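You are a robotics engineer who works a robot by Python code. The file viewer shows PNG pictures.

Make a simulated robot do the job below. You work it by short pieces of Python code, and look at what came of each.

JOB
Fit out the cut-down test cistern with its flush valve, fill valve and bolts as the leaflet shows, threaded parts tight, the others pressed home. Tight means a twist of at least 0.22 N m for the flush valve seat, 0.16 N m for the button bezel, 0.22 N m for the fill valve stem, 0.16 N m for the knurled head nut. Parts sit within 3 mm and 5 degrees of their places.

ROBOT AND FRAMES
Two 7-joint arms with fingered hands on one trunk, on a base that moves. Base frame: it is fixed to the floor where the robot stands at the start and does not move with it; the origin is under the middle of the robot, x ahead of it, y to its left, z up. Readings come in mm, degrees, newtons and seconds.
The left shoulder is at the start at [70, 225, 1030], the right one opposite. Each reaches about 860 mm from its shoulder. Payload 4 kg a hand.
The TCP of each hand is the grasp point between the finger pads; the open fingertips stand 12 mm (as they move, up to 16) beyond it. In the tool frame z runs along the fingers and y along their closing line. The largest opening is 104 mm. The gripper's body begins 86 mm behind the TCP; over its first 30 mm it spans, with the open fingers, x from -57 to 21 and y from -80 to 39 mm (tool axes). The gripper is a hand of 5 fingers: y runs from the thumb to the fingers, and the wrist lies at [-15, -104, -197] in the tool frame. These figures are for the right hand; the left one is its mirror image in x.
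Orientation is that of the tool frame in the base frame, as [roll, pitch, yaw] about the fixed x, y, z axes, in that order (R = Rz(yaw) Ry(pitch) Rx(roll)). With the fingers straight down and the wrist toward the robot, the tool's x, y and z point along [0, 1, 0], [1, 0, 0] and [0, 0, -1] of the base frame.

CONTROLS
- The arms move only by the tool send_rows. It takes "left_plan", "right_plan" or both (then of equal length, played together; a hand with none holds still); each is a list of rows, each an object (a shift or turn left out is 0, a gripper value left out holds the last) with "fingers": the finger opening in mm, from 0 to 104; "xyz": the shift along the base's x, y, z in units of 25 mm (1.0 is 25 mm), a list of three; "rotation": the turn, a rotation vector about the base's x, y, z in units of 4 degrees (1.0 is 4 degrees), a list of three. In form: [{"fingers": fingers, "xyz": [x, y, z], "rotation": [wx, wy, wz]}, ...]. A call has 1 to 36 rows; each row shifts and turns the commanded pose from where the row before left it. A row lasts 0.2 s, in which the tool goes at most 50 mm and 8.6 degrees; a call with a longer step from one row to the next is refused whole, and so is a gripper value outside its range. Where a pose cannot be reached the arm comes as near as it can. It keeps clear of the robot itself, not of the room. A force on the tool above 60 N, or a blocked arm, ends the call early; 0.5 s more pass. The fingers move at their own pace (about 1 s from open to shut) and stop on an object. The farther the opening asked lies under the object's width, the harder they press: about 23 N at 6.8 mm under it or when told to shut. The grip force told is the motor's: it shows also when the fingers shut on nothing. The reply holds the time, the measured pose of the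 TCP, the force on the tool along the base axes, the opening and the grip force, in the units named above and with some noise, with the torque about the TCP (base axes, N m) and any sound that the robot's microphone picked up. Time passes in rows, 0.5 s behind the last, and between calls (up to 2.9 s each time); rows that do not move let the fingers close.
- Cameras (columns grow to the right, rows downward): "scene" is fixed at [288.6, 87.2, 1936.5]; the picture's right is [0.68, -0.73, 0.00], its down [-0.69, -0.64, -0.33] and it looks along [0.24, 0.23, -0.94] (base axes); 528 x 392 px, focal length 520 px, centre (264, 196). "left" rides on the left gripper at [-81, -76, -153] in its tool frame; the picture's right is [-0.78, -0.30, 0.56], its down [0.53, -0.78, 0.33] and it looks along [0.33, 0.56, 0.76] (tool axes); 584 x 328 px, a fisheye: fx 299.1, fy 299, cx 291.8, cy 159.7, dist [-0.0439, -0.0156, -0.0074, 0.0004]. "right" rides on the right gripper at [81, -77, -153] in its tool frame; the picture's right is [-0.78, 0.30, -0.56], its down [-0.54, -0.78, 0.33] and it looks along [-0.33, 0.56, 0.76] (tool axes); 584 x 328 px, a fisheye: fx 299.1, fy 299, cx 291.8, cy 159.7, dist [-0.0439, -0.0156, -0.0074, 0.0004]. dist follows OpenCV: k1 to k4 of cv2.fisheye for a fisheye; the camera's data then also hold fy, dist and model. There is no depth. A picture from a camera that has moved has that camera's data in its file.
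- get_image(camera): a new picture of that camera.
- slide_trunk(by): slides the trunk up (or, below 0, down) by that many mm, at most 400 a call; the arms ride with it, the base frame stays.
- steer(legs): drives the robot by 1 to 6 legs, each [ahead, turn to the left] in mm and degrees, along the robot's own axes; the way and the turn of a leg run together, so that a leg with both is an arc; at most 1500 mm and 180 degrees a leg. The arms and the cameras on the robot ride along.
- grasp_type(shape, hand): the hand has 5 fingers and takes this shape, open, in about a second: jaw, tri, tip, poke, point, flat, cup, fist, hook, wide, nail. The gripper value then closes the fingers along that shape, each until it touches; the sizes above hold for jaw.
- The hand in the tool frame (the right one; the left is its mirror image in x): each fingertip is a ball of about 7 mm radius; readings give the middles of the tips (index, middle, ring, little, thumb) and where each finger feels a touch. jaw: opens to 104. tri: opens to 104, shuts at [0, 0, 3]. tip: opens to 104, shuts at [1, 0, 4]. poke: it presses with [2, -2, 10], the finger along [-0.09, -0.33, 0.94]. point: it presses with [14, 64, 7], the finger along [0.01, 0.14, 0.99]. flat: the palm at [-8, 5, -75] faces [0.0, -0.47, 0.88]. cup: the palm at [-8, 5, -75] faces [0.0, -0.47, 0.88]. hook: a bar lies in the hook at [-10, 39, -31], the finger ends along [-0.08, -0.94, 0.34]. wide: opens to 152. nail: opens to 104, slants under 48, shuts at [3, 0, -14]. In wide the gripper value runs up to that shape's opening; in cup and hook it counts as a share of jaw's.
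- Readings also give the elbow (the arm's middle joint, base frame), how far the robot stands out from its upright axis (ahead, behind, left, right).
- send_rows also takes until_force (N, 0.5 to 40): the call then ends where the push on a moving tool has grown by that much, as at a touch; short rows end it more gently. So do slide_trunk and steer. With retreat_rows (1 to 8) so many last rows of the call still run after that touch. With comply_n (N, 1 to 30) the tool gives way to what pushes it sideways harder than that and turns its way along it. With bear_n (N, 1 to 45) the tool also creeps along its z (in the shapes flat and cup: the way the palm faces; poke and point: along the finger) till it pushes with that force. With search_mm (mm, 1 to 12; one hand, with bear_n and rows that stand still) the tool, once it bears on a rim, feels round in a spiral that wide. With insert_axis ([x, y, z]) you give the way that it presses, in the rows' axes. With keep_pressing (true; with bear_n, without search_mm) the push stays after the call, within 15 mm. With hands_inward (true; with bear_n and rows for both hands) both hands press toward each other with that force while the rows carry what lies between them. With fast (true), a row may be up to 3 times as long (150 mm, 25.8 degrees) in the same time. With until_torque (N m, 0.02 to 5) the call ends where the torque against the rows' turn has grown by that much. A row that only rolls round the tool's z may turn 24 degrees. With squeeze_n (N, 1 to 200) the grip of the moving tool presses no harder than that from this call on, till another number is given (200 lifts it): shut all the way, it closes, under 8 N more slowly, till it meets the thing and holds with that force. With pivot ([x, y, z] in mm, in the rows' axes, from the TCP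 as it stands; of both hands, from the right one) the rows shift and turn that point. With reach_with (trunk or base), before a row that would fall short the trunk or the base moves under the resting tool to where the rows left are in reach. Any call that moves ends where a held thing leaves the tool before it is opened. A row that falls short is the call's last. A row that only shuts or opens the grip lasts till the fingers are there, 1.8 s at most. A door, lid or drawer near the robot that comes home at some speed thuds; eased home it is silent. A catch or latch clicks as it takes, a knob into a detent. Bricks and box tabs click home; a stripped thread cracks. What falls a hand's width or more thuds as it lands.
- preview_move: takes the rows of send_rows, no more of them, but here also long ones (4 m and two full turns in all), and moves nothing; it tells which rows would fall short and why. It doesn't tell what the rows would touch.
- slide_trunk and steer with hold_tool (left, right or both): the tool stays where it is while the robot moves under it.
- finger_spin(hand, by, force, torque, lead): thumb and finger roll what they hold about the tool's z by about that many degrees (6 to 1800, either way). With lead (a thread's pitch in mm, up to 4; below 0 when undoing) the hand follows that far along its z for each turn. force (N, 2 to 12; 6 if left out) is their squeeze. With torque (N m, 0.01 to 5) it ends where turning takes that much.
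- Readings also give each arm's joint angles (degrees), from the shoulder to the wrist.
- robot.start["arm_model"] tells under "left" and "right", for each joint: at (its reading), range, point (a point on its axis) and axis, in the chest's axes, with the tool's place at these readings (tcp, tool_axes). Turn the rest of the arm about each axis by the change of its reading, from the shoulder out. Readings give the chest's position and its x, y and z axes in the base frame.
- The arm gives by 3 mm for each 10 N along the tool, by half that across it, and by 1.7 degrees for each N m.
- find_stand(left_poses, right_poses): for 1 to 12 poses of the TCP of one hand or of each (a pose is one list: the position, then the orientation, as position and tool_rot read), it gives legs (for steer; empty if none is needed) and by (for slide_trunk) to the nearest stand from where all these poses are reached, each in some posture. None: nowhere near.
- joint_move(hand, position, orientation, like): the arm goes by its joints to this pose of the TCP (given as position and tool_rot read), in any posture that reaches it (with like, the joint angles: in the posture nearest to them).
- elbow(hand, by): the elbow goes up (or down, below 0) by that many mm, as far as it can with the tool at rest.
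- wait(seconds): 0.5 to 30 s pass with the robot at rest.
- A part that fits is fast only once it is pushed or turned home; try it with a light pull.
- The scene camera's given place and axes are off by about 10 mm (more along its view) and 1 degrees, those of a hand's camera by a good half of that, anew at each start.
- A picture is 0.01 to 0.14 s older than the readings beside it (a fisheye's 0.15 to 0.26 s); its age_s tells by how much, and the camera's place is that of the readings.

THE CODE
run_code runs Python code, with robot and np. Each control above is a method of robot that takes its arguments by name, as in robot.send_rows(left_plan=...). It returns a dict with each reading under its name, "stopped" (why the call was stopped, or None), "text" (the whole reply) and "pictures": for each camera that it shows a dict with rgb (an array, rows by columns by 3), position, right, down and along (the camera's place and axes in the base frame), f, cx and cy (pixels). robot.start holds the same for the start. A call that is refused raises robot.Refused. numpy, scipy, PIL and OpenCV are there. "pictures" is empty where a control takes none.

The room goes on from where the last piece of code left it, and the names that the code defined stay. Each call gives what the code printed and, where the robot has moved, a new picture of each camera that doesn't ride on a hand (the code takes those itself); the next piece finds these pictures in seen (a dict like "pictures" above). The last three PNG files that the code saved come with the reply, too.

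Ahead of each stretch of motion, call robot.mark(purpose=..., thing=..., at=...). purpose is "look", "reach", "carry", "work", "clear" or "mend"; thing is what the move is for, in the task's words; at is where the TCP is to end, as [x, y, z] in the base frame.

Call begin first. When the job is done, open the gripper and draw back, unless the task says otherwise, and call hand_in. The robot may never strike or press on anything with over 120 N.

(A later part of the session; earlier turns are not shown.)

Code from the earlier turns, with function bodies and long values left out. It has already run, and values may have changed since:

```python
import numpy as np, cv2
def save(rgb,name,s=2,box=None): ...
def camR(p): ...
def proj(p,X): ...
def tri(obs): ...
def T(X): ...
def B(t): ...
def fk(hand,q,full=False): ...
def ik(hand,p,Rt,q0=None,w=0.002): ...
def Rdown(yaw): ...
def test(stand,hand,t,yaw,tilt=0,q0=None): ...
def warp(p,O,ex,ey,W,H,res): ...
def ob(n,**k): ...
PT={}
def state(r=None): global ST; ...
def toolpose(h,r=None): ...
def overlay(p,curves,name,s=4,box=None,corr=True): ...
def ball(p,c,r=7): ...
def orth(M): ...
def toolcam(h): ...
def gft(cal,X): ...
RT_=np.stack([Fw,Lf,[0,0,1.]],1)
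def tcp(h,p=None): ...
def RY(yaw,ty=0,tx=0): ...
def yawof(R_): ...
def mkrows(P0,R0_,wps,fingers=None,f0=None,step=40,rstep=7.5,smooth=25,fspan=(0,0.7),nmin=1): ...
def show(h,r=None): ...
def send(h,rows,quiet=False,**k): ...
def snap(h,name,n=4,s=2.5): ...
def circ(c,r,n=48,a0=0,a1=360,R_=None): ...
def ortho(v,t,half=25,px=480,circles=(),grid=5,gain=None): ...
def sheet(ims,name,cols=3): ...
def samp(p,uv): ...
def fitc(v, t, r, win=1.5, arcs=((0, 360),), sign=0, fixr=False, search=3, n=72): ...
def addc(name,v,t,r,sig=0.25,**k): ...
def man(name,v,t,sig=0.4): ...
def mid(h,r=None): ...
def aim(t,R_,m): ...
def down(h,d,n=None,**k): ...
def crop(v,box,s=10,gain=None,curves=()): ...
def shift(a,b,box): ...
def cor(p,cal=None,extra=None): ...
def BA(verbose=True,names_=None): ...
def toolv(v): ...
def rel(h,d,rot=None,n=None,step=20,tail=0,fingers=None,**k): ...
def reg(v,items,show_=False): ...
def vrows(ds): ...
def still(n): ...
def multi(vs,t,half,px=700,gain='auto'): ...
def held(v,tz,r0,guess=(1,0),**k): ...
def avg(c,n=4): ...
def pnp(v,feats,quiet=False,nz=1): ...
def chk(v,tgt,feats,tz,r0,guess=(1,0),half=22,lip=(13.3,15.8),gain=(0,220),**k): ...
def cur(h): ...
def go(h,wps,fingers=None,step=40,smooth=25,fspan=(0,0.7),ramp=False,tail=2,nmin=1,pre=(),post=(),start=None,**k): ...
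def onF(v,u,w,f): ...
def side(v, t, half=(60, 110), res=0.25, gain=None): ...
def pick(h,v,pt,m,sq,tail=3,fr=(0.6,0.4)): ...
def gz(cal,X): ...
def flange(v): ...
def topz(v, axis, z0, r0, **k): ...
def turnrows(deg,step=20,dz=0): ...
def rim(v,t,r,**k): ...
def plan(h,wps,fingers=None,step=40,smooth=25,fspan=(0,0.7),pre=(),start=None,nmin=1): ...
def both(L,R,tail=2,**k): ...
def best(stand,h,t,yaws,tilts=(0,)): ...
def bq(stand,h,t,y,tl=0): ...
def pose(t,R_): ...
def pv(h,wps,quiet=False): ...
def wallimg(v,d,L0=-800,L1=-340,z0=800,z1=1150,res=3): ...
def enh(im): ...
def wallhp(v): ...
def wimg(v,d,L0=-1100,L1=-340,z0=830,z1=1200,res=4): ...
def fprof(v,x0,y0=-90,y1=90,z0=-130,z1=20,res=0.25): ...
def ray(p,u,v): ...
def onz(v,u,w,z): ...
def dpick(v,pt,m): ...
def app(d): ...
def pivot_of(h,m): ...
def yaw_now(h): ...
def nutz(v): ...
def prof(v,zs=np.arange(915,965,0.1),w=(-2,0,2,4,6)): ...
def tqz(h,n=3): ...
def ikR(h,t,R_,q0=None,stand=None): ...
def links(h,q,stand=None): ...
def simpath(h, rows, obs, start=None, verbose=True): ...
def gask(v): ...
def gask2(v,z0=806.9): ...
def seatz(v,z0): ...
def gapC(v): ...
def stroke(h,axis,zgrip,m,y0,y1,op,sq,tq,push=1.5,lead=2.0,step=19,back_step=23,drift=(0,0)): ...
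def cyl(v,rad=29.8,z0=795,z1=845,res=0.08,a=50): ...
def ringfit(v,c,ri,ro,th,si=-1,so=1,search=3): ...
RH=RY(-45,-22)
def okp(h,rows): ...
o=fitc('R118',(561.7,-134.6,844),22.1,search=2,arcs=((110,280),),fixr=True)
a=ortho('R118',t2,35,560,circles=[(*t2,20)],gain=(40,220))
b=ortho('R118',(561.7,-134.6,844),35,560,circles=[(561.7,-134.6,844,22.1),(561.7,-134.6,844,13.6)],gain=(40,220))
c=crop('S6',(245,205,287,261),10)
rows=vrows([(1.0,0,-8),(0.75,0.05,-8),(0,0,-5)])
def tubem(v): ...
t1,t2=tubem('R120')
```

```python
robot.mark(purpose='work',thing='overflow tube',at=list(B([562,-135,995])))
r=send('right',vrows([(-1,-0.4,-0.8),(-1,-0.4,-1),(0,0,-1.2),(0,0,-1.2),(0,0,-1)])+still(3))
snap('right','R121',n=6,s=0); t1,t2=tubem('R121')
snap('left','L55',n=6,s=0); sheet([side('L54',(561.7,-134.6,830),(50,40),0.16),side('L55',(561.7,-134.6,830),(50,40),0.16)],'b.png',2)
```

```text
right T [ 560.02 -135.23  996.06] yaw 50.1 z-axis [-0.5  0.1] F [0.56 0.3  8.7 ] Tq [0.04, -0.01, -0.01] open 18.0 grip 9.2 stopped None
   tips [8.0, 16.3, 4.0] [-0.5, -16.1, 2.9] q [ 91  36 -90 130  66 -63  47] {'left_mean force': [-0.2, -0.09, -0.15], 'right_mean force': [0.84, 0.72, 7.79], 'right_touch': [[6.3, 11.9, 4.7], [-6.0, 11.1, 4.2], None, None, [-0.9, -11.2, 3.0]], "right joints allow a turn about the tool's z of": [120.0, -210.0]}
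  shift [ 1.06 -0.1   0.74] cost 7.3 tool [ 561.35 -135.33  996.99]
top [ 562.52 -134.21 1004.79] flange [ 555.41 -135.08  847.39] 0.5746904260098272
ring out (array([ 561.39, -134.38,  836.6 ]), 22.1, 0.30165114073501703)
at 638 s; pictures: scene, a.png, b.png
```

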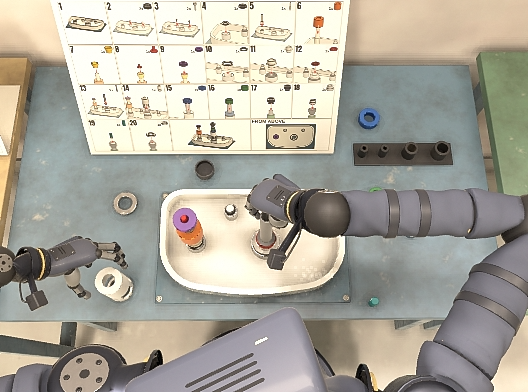

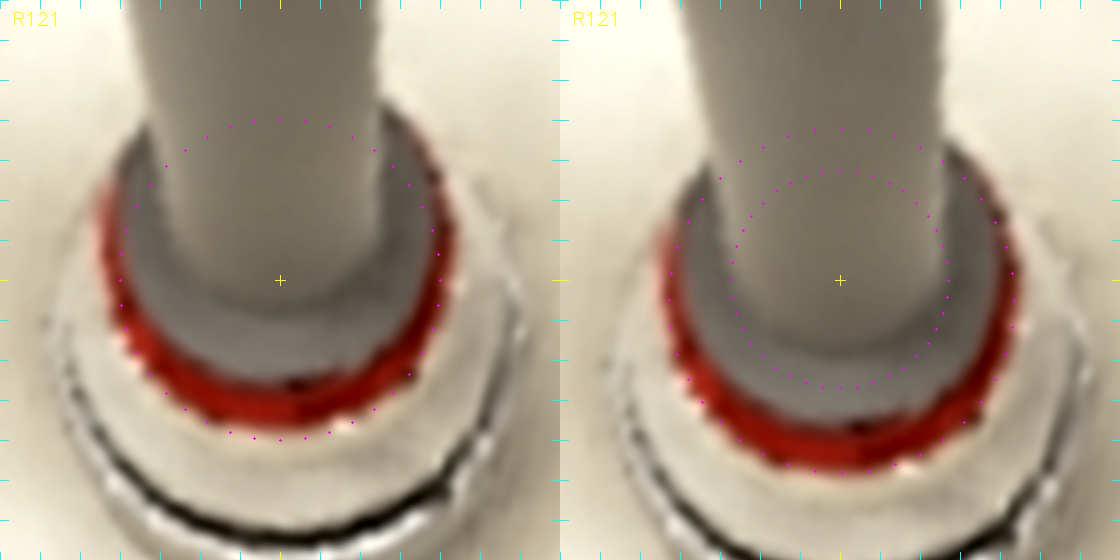

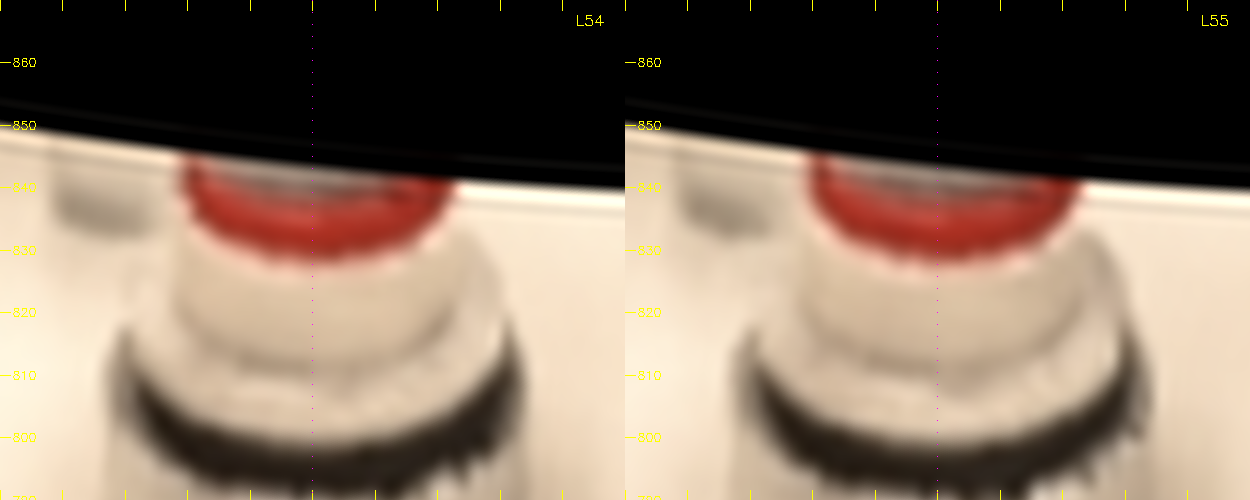

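```python
ims=[]
for v in ('R117','L52','S6','R77'):
    ims.append(ortho(v,(798,-564.3,798),30,360,circles=[(798,-564.3,798,17.5),(798,-564.3,798,13)],gain=(10,150)))
ims2=[]
for v in ('R115','R77','R76','L52'):
    ims2.append(ortho(v,(798,-497,798),30,360,gain=(10,150)))
sheet(ims+ims2,'a.png',4)
sheet([side('R104',(798,-565,800),(40,45),0.15),side('L37',(798,-565,800),(40,45),0.15),side('L39',(798,-565,800),(40,45),0.15)],'b.png',3)
```

```text
at 638 s; pictures: a.png, b.png
```

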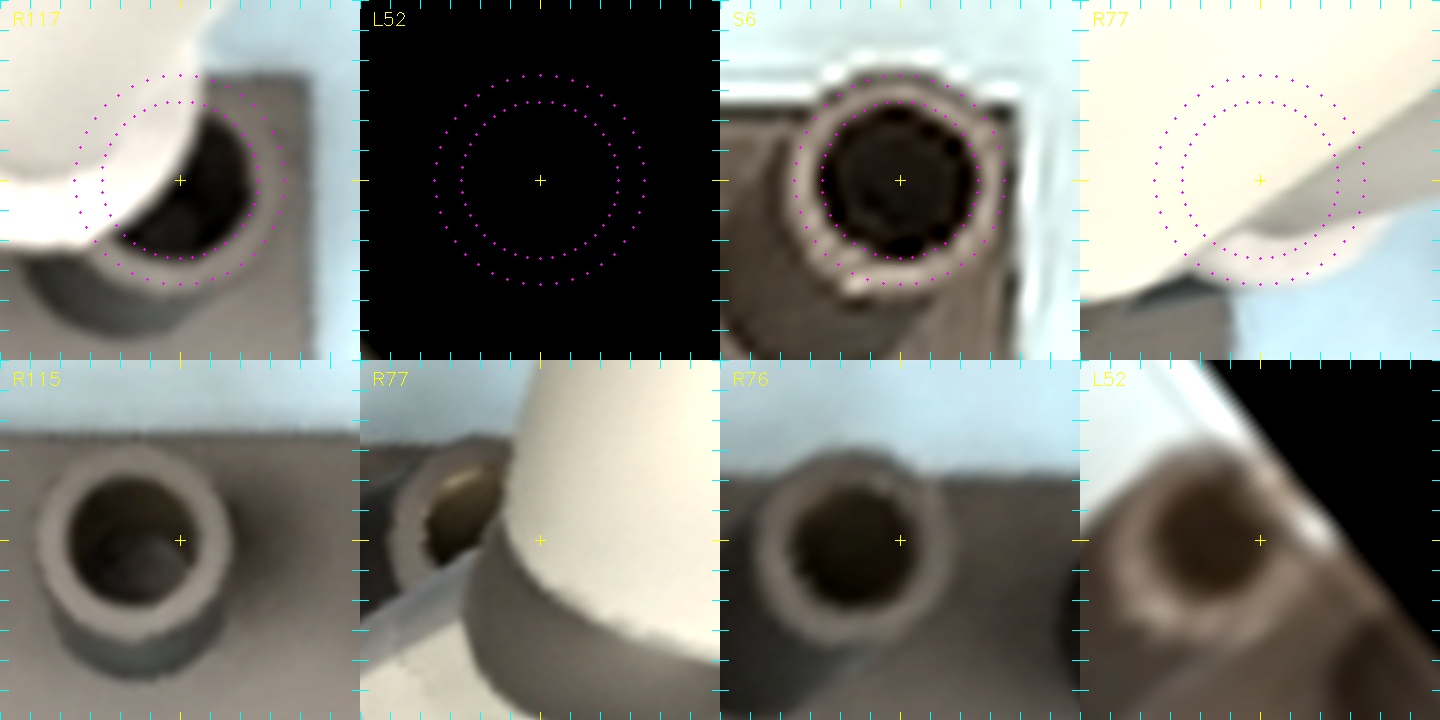

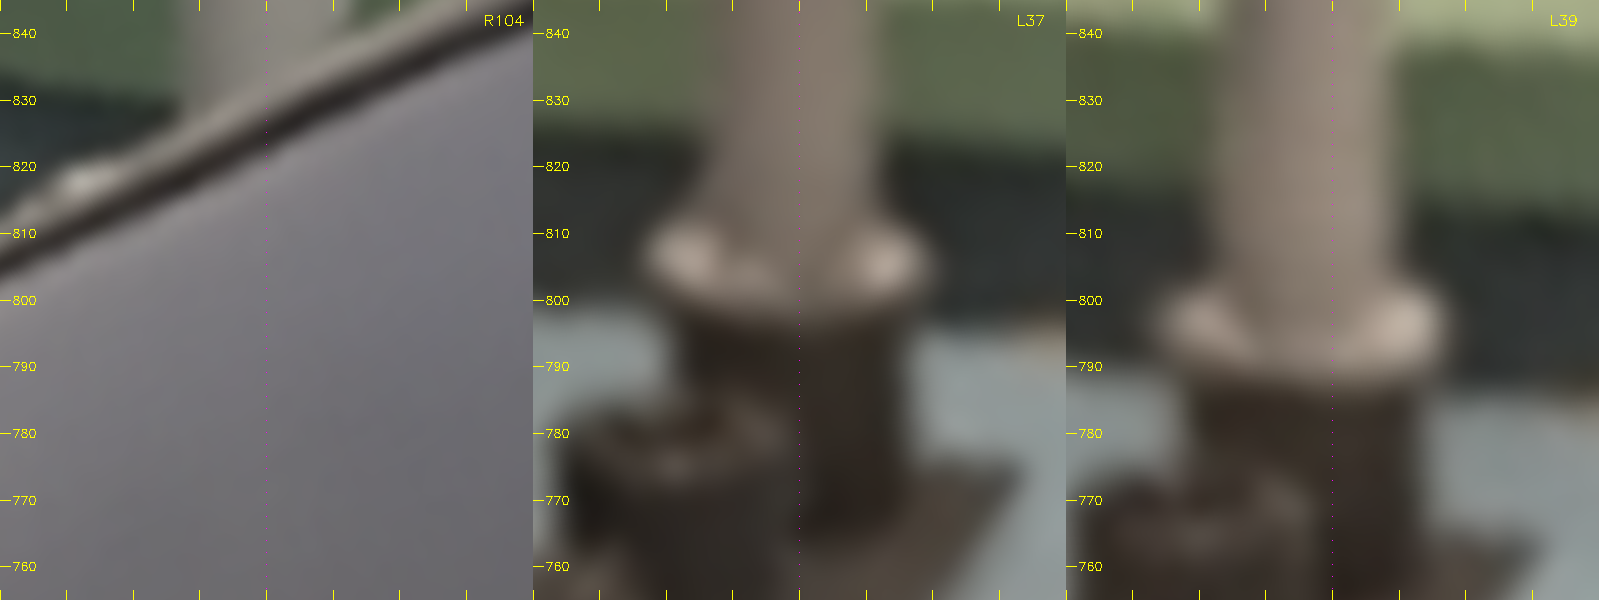

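```python
print(T(PT['house']))
t,r_,e=fitc('L55',T(PT['house']),13.4,search=3,sign=1); print(t,r_,e,T(toolv('L55')[0]))
t2,r2,e=fitc('L55',t,28.5,search=1,sign=-1,arcs=((-150,10),)); print(t2,r2,e)
ims=[side(v,(465,195,810),(45,70),0.25) for v in ('R83','R103','L16','L23')]
sheet(ims,'a.png',4)
sheet([crop('L17',(310,0,400,60),10),crop('L37',(20,0,130,50),10)[:500]][:1],'b.png',1)
```

```text
[465.21 195.34 860.89]
[466.35 192.82 860.89] 13.566799454974712 0.30497013583294397 [465.98 195.69 889.39]
[466.27 192.73 860.89] 28.85973044166543 0.17879590348918117
at 638 s; pictures: a.png, b.png
```

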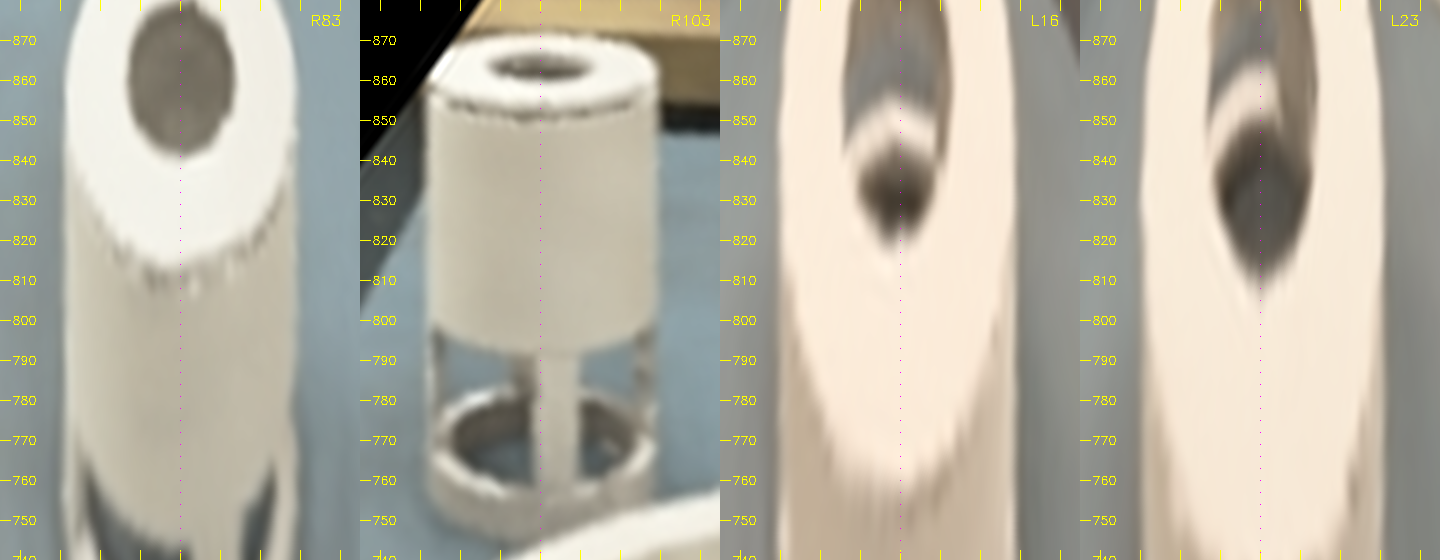

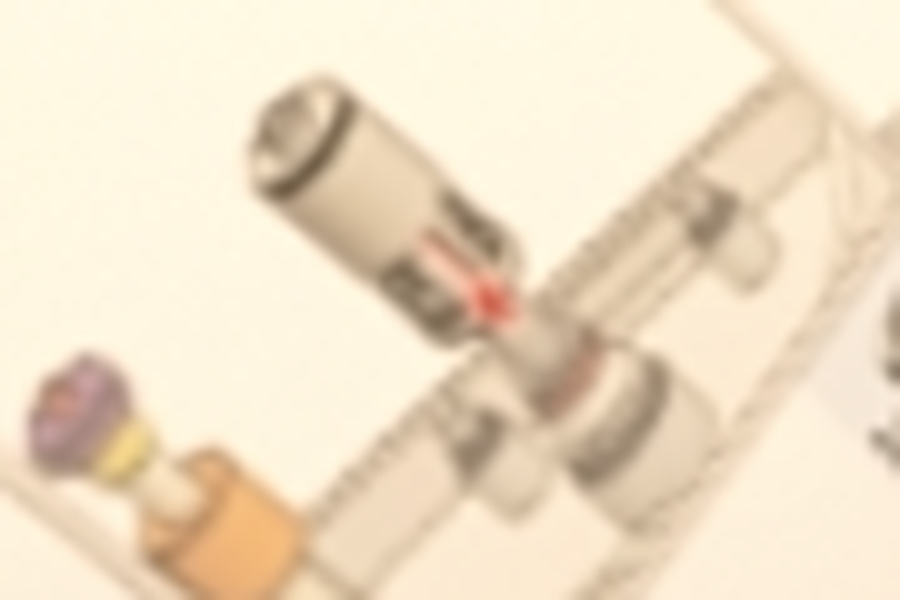

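```python
robot.mark(purpose='reach',thing='flush valve housing and blue ring',at=list(B([467,193,853])))
dL=dpick('L55',(466.3,192.8,849.5),(-0.6,-1.6,3.6)); print(dL)
L=still(4)+vrows([dL*np.array(f) for f in ((.5,.5,.3),(.5,.5,.35),(0,0,.25),(0,0,.1))])+still(2)+[{'fingers':0,'xyz':[0,0,0]}]; L[5]['fingers']=72
RB=RY(5,20); hb=aim((892.8,-397,806),RB,(0,-1.2,3.6))
P0,R0_=cur('right')
R=plan('right',[((561,-137,1045),50),((650,-270,1020),RY(32,6)),((840,-392,885),RY(8,18)),((hb[0],hb[1],835),RB),(hb,RB)],fingers=68,smooth=40,pre=[{'xyz':[0,0,4/25]},{'fingers':46},{'xyz':[0,0,0]}],fspan=(0.3,0.8))
print(len(L),len(R))
if okp('right',R):
    r=both(L,R,tail=2,squeeze_n=22)
    snap('right','R122',n=5); snap('left','L56',n=5)
```

```text
[  2.79  -2.67 -36.77]
11 19
right ok end mid tips [ 894.46 -397.85  806.5 ]
left T [469.51 194.13 851.7 ] yaw -44.9 z-axis [-15.  -15.2] F [-0.15  0.28  0.  ] Tq [-0.01, 0.02, -0.02] open 44.9 grip 21.3 stopped None
   tips [-9.7, 31.2, 3.6] [0.6, -33.5, 3.4] q [ 59 102 -98 123 128 -33 -50] {'left_mean force': [0.1, -0.33, 0.69], 'left_touch': [[-7.8, 27.5, 2.5], [7.6, 27.3, 4.2], None, None, [-0.4, -28.3, 2.8]], 'right_mean force': [0.36, -0.12, -0.11], "left joints allow a turn about the tool's z of": [170.0, -10.0], "right joints allow a turn about the tool's z of": [60.0, 0.0]}
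right T [ 894.04 -398.76  809.27] yaw 5.1 z-axis [-2.  19.3] F [ 0.08 -0.21 -0.6 ] Tq [0.01, 0.0, 0.0] open 65.7 grip 0.1 stopped None
   tips [9.0, 41.3, 3.8] [-0.7, -42.2, 2.7] q [ 67  25 -75  32 101 -41 -11] {'left_mean force': [0.1, -0.33, 0.69], 'left_touch': [[-7.8, 27.5, 2.5], [7.6, 27.3, 4.2], None, None, [-0.4, -28.3, 2.8]], 'right_mean force': [0.36, -0.12, -0.11], "left joints allow a turn about the tool's z of": [170.0, -10.0], "right joints allow a turn about the tool's z of": [60.0, 0.0]}
at 643 s; pictures: scene, right.png, left.png
```

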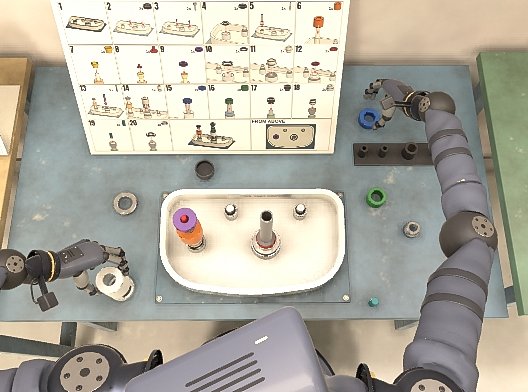

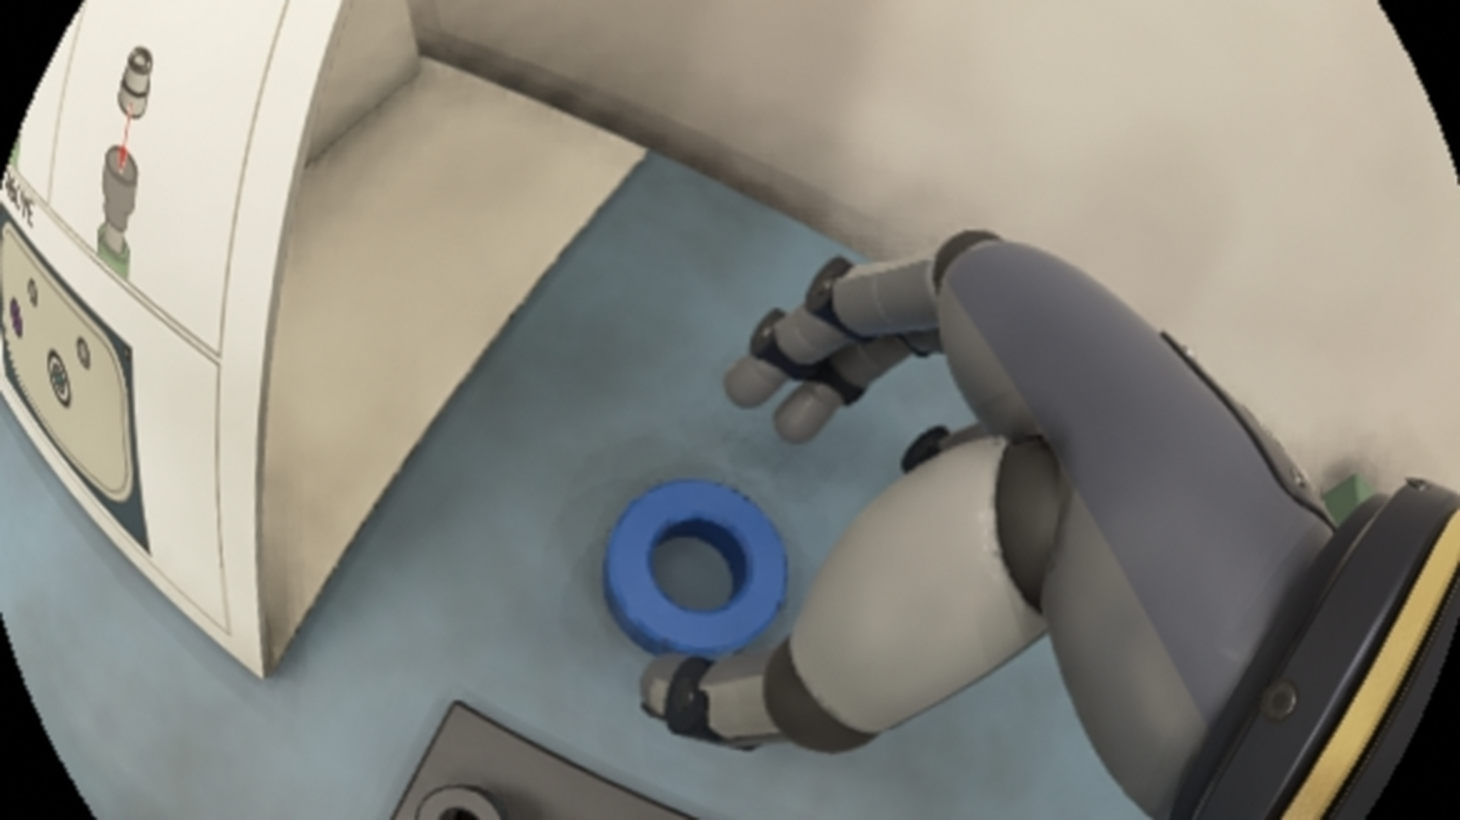

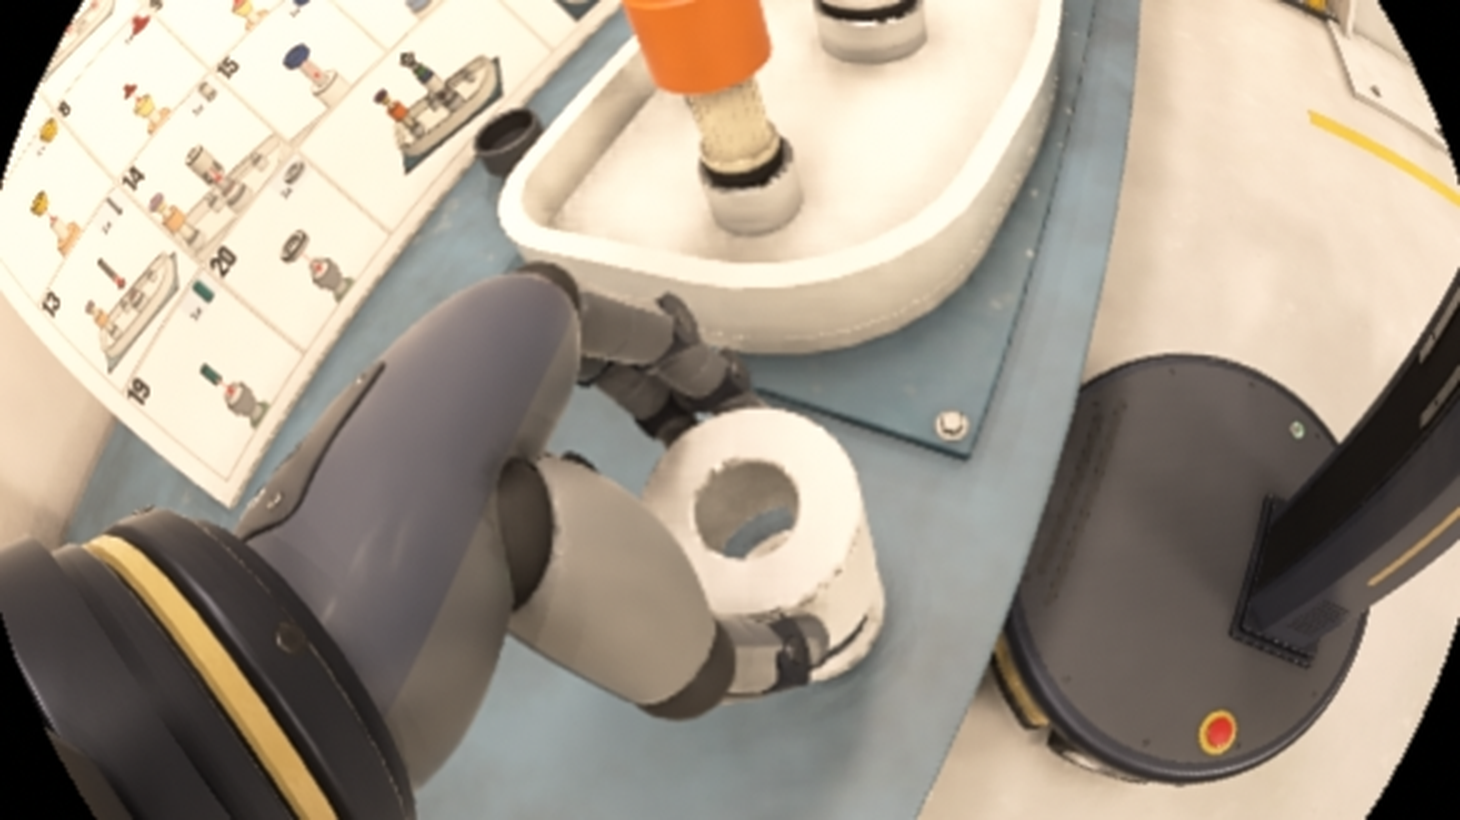

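```python
P_,Rc=toolv('L56'); print(T(P_))
t,r_,e=fitc('L56',(467,193,860.9),13.5,search=4,sign=1); mT=Rc.T@(B(t)-P_); print(t,r_,e,mT)
tb,rb,e=fitc('L56',(t[0],t[1],759.5),28.85,search=3,sign=-1,arcs=((150,215),),fixr=True); print('bottom',tb,e,Rc.T@(B(tb)-P_))
HT=mT; HB=Rc.T@(B([t[0],t[1],759.5])-P_); print(HT,HB)
snap('scene','S7',n=8,s=0)
print('tube top',fitc('S7',(561.7,-134.6,1004.5),9.8,search=4,sign=1,win=3))
o=ringfit('R122',(892.8,-397,776.8),13.6,25.3,17,0,0,3)
sheet([ortho('L56',(t[0],t[1],759.5),45,500,circles=[(t[0],t[1],759.5,28.85),(t[0],t[1],759.5,24),(*t,13.5)],gain=(100,255)),ortho('R122',(892.8,-397,776.8),35,500,circles=[(*o[0],13.6),(*o[1],25.3)])],'a.png',2)
```

```text
[469.51 194.13 851.7 ]
[468.58 193.03 860.9 ] 13.603678038137737 0.29832551170213356 [-4.75  0.13 -8.01]
bottom [467.1  192.47 759.5 ] 0.44152116329121527 [31.66 -0.64 86.64]
[-4.75  0.13 -8.01] [33.01  0.02 86.1 ]
tube top (array([ 561.65, -135.46, 1004.5 ]), np.float64(9.584143266881737), 0.3823927233957771)
in near top [ 893.39 -397.57  776.8 ] r 15.20 rms 0.16 fixed r: [ 891.68 -397.12  776.8 ]
out far top [ 893.59 -398.31  776.8 ] r 25.13 rms 0.62 fixed r: [ 893.37 -398.27  776.8 ]
in far bot [ 892.84 -397.59  759.8 ] r 13.99 rms 0.09 fixed r: [ 893.27 -397.7   759.8 ]
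out near bot [ 892.05 -397.01  759.8 ] r 25.04 rms 0.19 fixed r: [ 892.29 -397.15  759.8 ]
at 643 s; pictures: a.png
```

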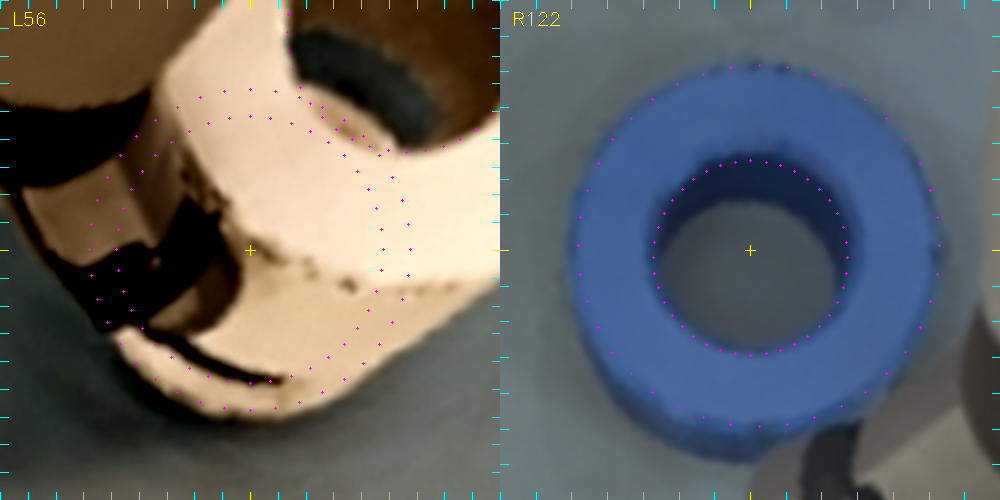

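```python
RH2=RY(-25,-22); tgtH=aim((561.7,-134.8,1022),RH2,HB); print(tgtH)
robot.mark(purpose='carry',thing='flush valve housing',at=list(B(tgtH)))
L=plan('left',[((474,197,915),RH),((590,190,1040),RY(-40,-22)),((625,30,1122),RY(-33,-22)),((585,-100,1124),RY(-27,-22)),(tgtH,RH2)],smooth=45,step=34)
dR=dpick('R122',(892.8,-397.7,771.5),(0,-1.2,3.6)); print(dR)
R=still(8)+vrows([dR*np.array(f) for f in ((.5,.5,.3),(.5,.5,.35),(0,0,.25),(0,0,.1))]); R[9]['fingers']=62
if okp('left',L) and okp('right',R):
    r=both(L,R,tail=1)
    r=send('right',[{'fingers':0}]+still(2),squeeze_n=12)
    snap('left','L57',n=6); snap('right','R123',n=4,s=0)
```

```text
[ 562.38 -133.29 1114.19]
[  0.08  -0.04 -34.39]
left ok end mid tips [ 561.28 -131.99 1110.5 ]
right ok end mid tips [ 894.29 -398.04  772.5 ]
left T [ 562.6  -131.07 1114.96] yaw -25.1 z-axis [ -9.2 -19.5] F [-0.07  0.07 -1.1 ] Tq [-0.01, -0.03, 0.02] open 44.8 grip 21.9 stopped None
   tips [-8.5, 30.7, 4.2] [-1.2, -32.5, 2.9] q [ 92  41 -68 132  77 -76  80] {'left_touch': [[-6.9, 27.0, 3.3], [7.7, 26.0, 4.4], None, None, [-0.5, -28.9, 2.3]], "left joints allow a turn about the tool's z of": [230.0, -140.0], "right joints allow a turn about the tool's z of": [0.0, 0.0]}
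right T [ 895.11 -397.77  775.79] yaw 5.2 z-axis [-2.2 19.3] F [0.13 0.57 0.9 ] Tq [-0.03, -0.01, -0.01] open 60.8 grip 0.1 stopped None
   tips [9.6, 37.2, 3.5] [0.0, -38.9, 3.6] q [ 66  19 -74  19 108 -40 -22] {'left_touch': [[-6.9, 27.0, 3.3], [7.7, 26.0, 4.4], None, None, [-0.5, -28.9, 2.3]], "left joints allow a turn about the tool's z of": [230.0, -140.0], "right joints allow a turn about the tool's z of": [0.0, 0.0]}
right T [ 895.09 -397.72  775.64] yaw 5.2 z-axis [-2.2 19.3] F [ 0.08 -0.21  0.5 ] Tq [0.06, -0.03, 0.03] open 43.3 grip 11.8 stopped None
   tips [8.2, 27.9, 3.9] [0.0, -30.4, 3.3] q [ 66  19 -74  19 108 -40 -22] {'left_mean force': [-0.09, -0.01, -0.6], 'left_touch': [[-7.8, 27.0, 2.9], [7.7, 27.5, 4.3], None, None, [-0.5, -29.2, 3.0]], 'right_mean force': [-0.08, 0.27, 0.5], 'right_touch': [[6.6, 24.0, 4.6], [-6.9, 23.0, 3.9], None, None, [1.8, -26.1, 3.2]], "right joints allow a turn about the tool's z of": [0.0, 0.0]}
at 650 s; pictures: scene, left.png
```

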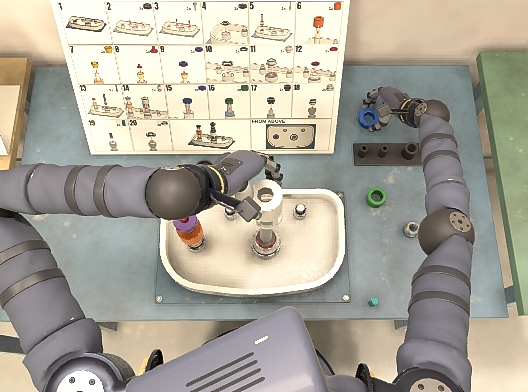

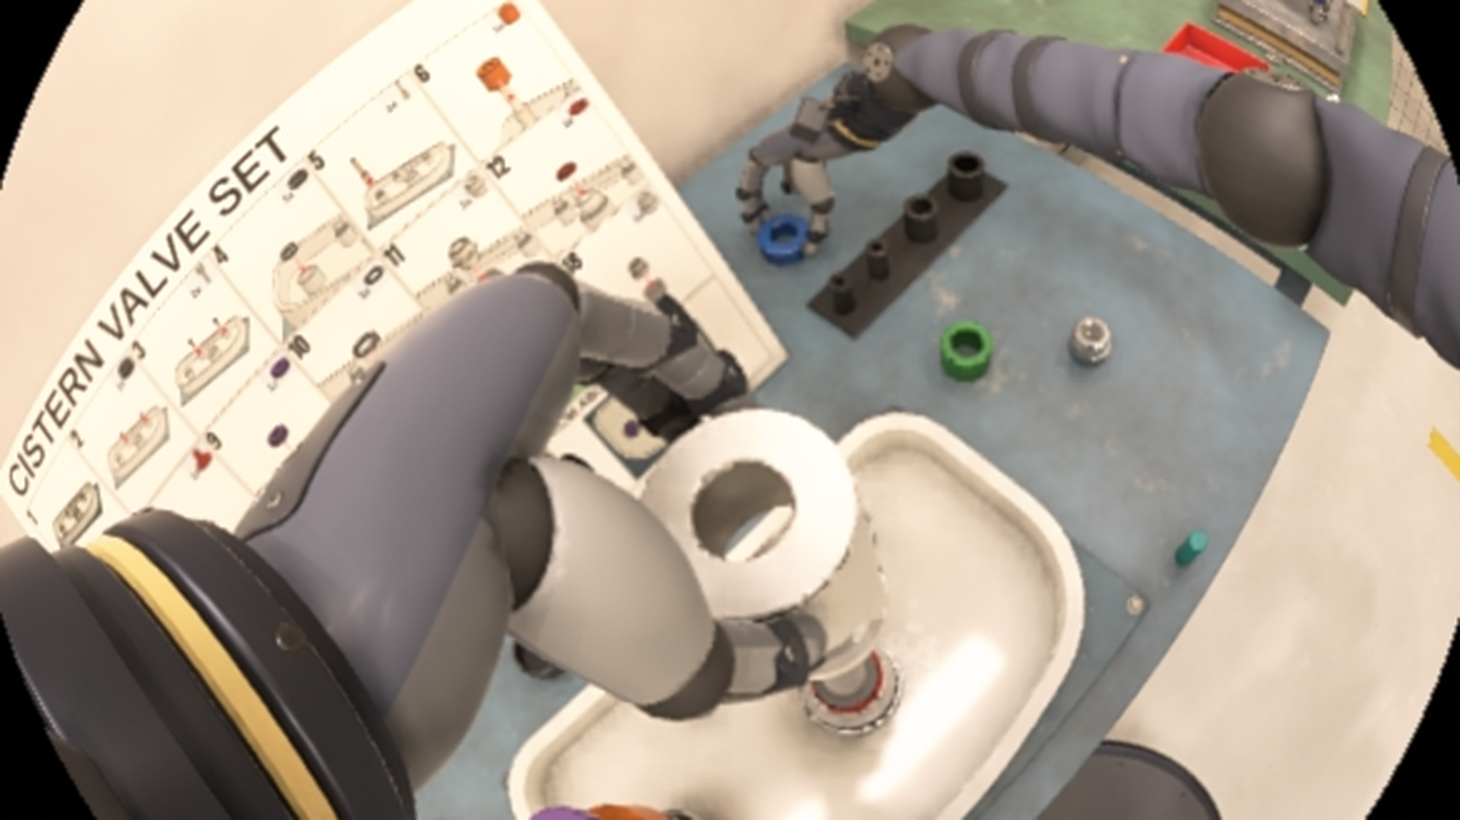

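```python
def housem(v):
    P_,Rc=toolv(v); c0=T(P_+Rc@HT)
    t,r_,e=fitc(v,c0,13.5,search=3,sign=1); print('tool',T(P_),'bore',t,r_,e,Rc.T@(B(t)-P_))
    return t
t=housem('L57')
print('green',fitc('L57',T(PT['green']),21.2,search=4),T(PT['green']))
print('ring',fitc('L57',(561.7,-134.6,836.6),22.1,search=4,arcs=((110,260),),fixr=True))
print('boss',fitc('L57',(561,-134.6,806.9),30,search=4,sign=1,arcs=((110,260),),fixr=True))
print('teal',fitc('L57',T(PT['teal']),7.5,search=4),T(PT['teal']))
P_,Rc=toolv('L57'); cb=T(P_+Rc@HB); print(cb)
sheet([ortho('L57',(561.7,-134.6,836.6),45,500,circles=[(561.7,-134.6,836.6,22.1),(561,-134.6,806.9,30)]),ortho('L57',cb,45,500,circles=[(*cb,28.85),(*cb,24),(*t,13.5)],gain=(100,255))],'a.png',2)
```

```text
tool [ 562.83 -130.99 1114.94] bore [ 562.77 -131.43 1124.15] 13.537939657920377 0.3244792991688402 [-3.86  0.12 -8.37]
green (array([ 677.41, -398.73,  785.48]), np.float64(21.3982777712934), 0.4175823162075028) [ 678.99 -398.81  785.48]
ring (array([ 561.6 , -134.29,  836.6 ]), 22.1, 0.3651818479909495)
boss (array([ 560.15, -134.7 ,  806.9 ]), 30, 0.33916924278778554)
teal (array([ 431.93, -372.57,  797.41]), np.float64(6.482192165086287), 0.2825286761105384) [ 431.64 -374.02  797.41]
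[ 561.96 -132.65 1022.75]
at 650 s; pictures: a.png
```

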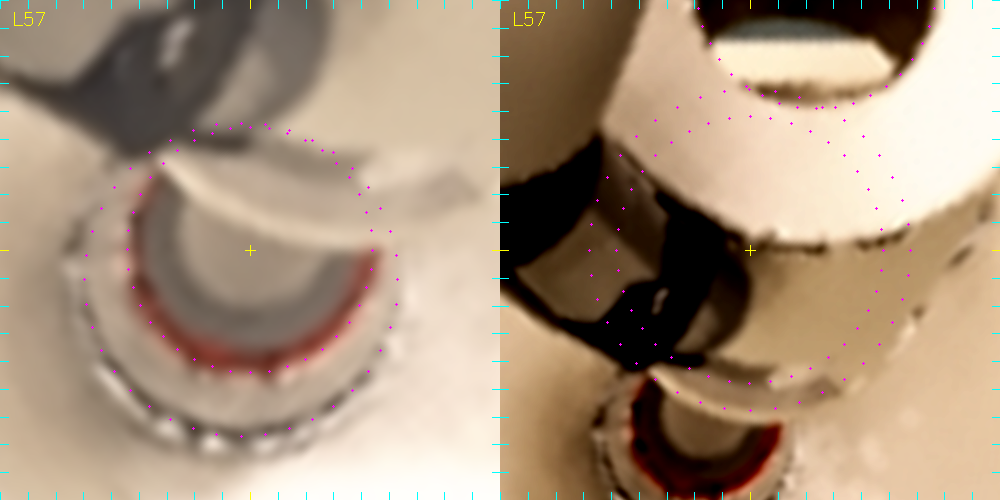

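```python
robot.mark(purpose='carry',thing='flush valve housing',at=list(B([561.8,-134,925])))
r=send('left',vrows([(-1.0,-3.0,-8),(0,0,-20),(0,0,-25),(0,0,-20),(0,0,-8)])+still(3))
snap('left','L58',n=5,s=0); t=housem('L58')
print('ring',fitc('L58',(561.7,-134.6,836.6),22.1,search=4,arcs=((110,230),),fixr=True))
sheet([crop('L58',(250,150,380,300),4),ortho('L58',(561.6,-134.8,1004.5),30,600,circles=[(561.6,-134.8,1004.5,12.4),(561.6,-134.8,1004.5,9.8)])],'a.png',2) if False else sheet([np.hstack([crop('L58',(250,150,380,300),4),ortho('L58',(561.6,-134.8,1004.5),30,600,circles=[(561.6,-134.8,1004.5,12.4),(561.6,-134.8,1004.5,9.8)])])],'a.png',1)
```

```text
left T [ 561.66 -133.66 1032.68] yaw -24.9 z-axis [ -9.1 -19.5] F [-0.35 -0.22 -0.2 ] Tq [-0.02, 0.01, -0.01] open 44.8 grip 21.7 stopped None
   tips [-7.6, 30.0, 3.8] [0.1, -33.1, 3.1] q [ 82  42 -76 136  61 -71  83] {'left_mean force': [-0.44, 0.03, -0.91], 'left_touch': [[-6.4, 26.7, 3.2], [8.4, 27.1, 4.7], None, None, [0.3, -28.7, 3.3]], 'right_mean force': [-0.15, 0.05, 0.51], 'right_touch': [[6.4, 23.7, 3.9], [-6.9, 23.3, 3.2], None, None, [0.2, -25.8, 2.8]], "left joints allow a turn about the tool's z of": [240.0, -100.0]}
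tool [ 561.66 -133.66 1032.68] bore [ 561.64 -134.07 1041.89] 13.5548400058271 0.2642790921791478 [-3.82  0.15 -8.39]
ring (array([ 561.64, -133.71,  836.6 ]), 22.1, 0.38176451196072975)
at 652 s; pictures: scene, a.png
```

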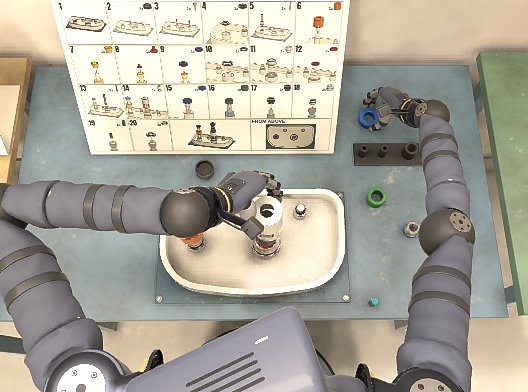

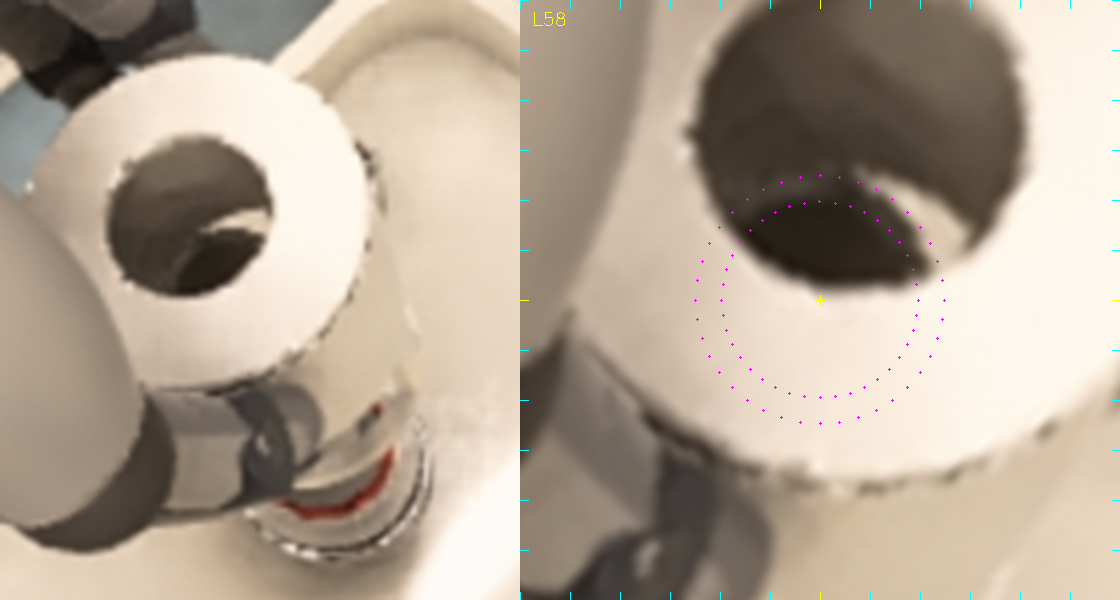

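```python
r=send('left',vrows([(0,-0.4,-5)]+[(0,0,-4)]*5),until_force=2.5)
if r['stopped'] is None:
    r=send('left',vrows([(0,0,-15),(0,0,-22),(0,0,-18),(0,0,-9)])+still(3))
else: state(robot.wait(seconds=0.5))
print('elbow',T(np.array(r['left_elbow'])))
snap('left','L59',n=5,s=0)
P_,Rc=toolv('L59'); ct=T(P_+Rc@[-3.82,0.15,-8.39]); cb=T(P_+Rc@HB); print(ct,cb)
print('boss',fitc('L59',(561,-134.6,806.9),30,search=3,sign=1,arcs=((130,250),),fixr=True))
print('hb',fitc('L59',cb,28.85,search=3,sign=0,arcs=((165,215),),fixr=True))
sheet([np.hstack([crop('L59',(240,140,400,290),4),ortho('L59',cb,45,600,circles=[(*cb,28.85),(561,-134.6,806.9,30),(561.5,-134.6,814.6,29.6)],gain=(60,255))])],'a.png',1)
```

```text
left T [ 562.12 -136.86 1008.73] yaw -24.9 z-axis [ -9.2 -19.6] F [-0.34 -0.36 -0.9 ] Tq [-0.01, -0.0, -0.02] open 44.8 grip 21.6 stopped None
   tips [-7.6, 30.0, 3.8] [0.1, -33.1, 3.1] q [ 79  42 -79 136  56 -69  83] {'left_touch': [[-6.9, 27.3, 3.0], [7.8, 26.8, 4.3], None, None, [-0.6, -28.9, 3.1]], 'right_touch': [[7.9, 24.1, 3.2], [-7.6, 23.2, 4.2], None, None, [0.5, -25.7, 2.5]], "left joints allow a turn about the tool's z of": [240.0, -100.0]}
left T [ 560.89 -136.11  945.27] yaw -24.8 z-axis [ -9.  -19.6] F [1.12 0.46 0.  ] Tq [0.03, 0.03, 0.02] open 44.8 grip 22.1 stopped None
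   tips [-7.6, 30.0, 3.8] [0.1, -33.1, 3.1] q [ 71  43 -85 134  44 -64  83] {'left_mean force': [0.23, -0.4, 0.17], 'left_touch': [[-6.3, 26.9, 2.8], [8.2, 26.0, 3.6], None, None, [-0.1, -29.1, 2.7]], 'right_mean force': [-0.01, 0.25, 0.63], 'right_touch': [[7.6, 24.0, 4.1], [-7.1, 23.2, 4.0], None, None, [1.1, -26.5, 3.2]], "left joints allow a turn about the tool's z of": [40.0, -100.0]}
elbow [ 509.81  301.3  1102.6 ]
[ 560.87 -136.51  954.49] [ 560.18 -137.86  853.09]
boss (array([ 560.54, -136.64,  806.9 ]), 30, 0.19511585254411898)
hb (array([ 559.81, -141.4 ,  853.09]), 28.85, 0.2693445629127836)
at 655 s; pictures: scene, a.png
```

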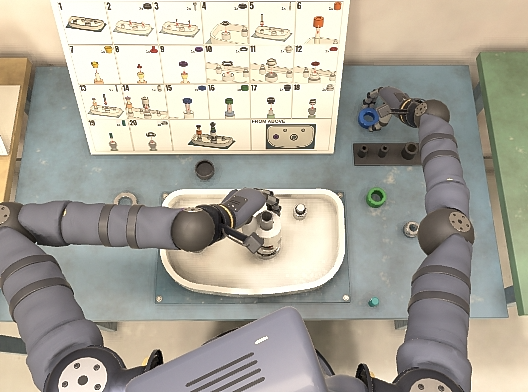

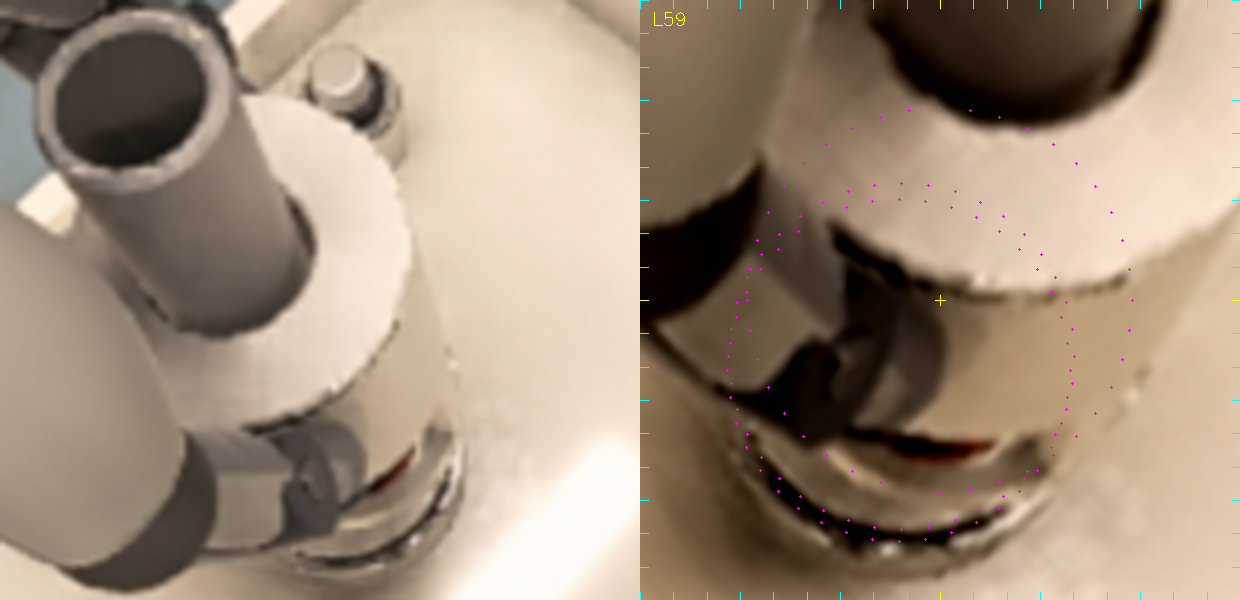

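```python
rows=vrows([(0.6,0.5,-3)]+[(0,0,-3)]*11); rows[0]['rotation']=(RT_@np.array([0.55,-0.3,0])/4).tolist()
r=send('left',rows,until_force=3.5)
state(robot.wait(seconds=0.5)); show('left')
def hv(v):
    P_,Rc=toolv(v); ct=T(P_+Rc@[-3.82,0.15,-8.39]); cb=T(P_+Rc@HB); print(ct,cb)
    print('boss',fitc(v,(561,-134.6,806.9),30,search=3,sign=1,arcs=((130,250),),fixr=True))
    sheet([np.hstack([crop(v,(240,140,400,290),4),ortho(v,cb,45,600,circles=[(*cb,28.85),(561,-134.6,806.9,30)],gain=(60,255))])],'a.png',1)
snap('left','L60',n=5,s=0); hv('L60')
```

```text
left T [ 562.37 -133.69  943.31] yaw -24.8 z-axis [ -8.6 -19.1] F [ 0.79 -0.33 -0.7 ] Tq [0.03, 0.03, 0.0] open 44.9 grip 22.4 stopped stopped in row 3 (left hand): the force on the tool changed by as much as was asked; the commanded pose now lies on the row's line, as far along as the tool got
   tips [-7.6, 30.0, 3.8] [-0.9, -33.2, 1.7] q [ 70  42 -85 134  43 -65  83] {'left_touch': [[-7.3, 27.0, 3.2], [7.8, 25.7, 3.6], None, None, [-0.9, -29.1, 2.6]], 'right_touch': [[7.1, 23.2, 3.6], [-7.1, 23.0, 4.7], None, None, [0.6, -25.4, 3.3]], "left joints allow a turn about the tool's z of": [40.0, -100.0], 'stopped in row 3 (left hand)': "the force on the tool changed by as much as was asked; the commanded pose now lies on the row's line, as far along as the tool got"}
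left T [ 562.53 -133.76  943.87] yaw -24.8 z-axis [ -8.6 -19.1] F [-0.14 -0.15  0.6 ] Tq [-0.02, 0.01, 0.02] open 43.9 grip 22.0 stopped None
   tips [-8.2, 29.4, 3.7] [1.1, -33.6, 3.4] q [ 71  42 -85 134  43 -65  83] {'left_mean force': [-0.11, 0.24, -0.56], 'left_touch': [[-7.7, 26.1, 3.4], [7.5, 26.4, 4.3], None, None, [0.6, -28.8, 3.1]], 'right_mean force': [-0.08, -0.07, -0.1], 'right_touch': [[7.0, 23.6, 3.9], [-6.8, 22.6, 3.8], None, None, [1.3, -25.1, 2.7]]}
[ 562.43 -134.25  953.07] [ 562.57 -134.65  851.66]
boss (array([ 560.68, -132.13,  806.9 ]), 30, 0.45690109991067546)
at 656 s; pictures: scene, a.png
```

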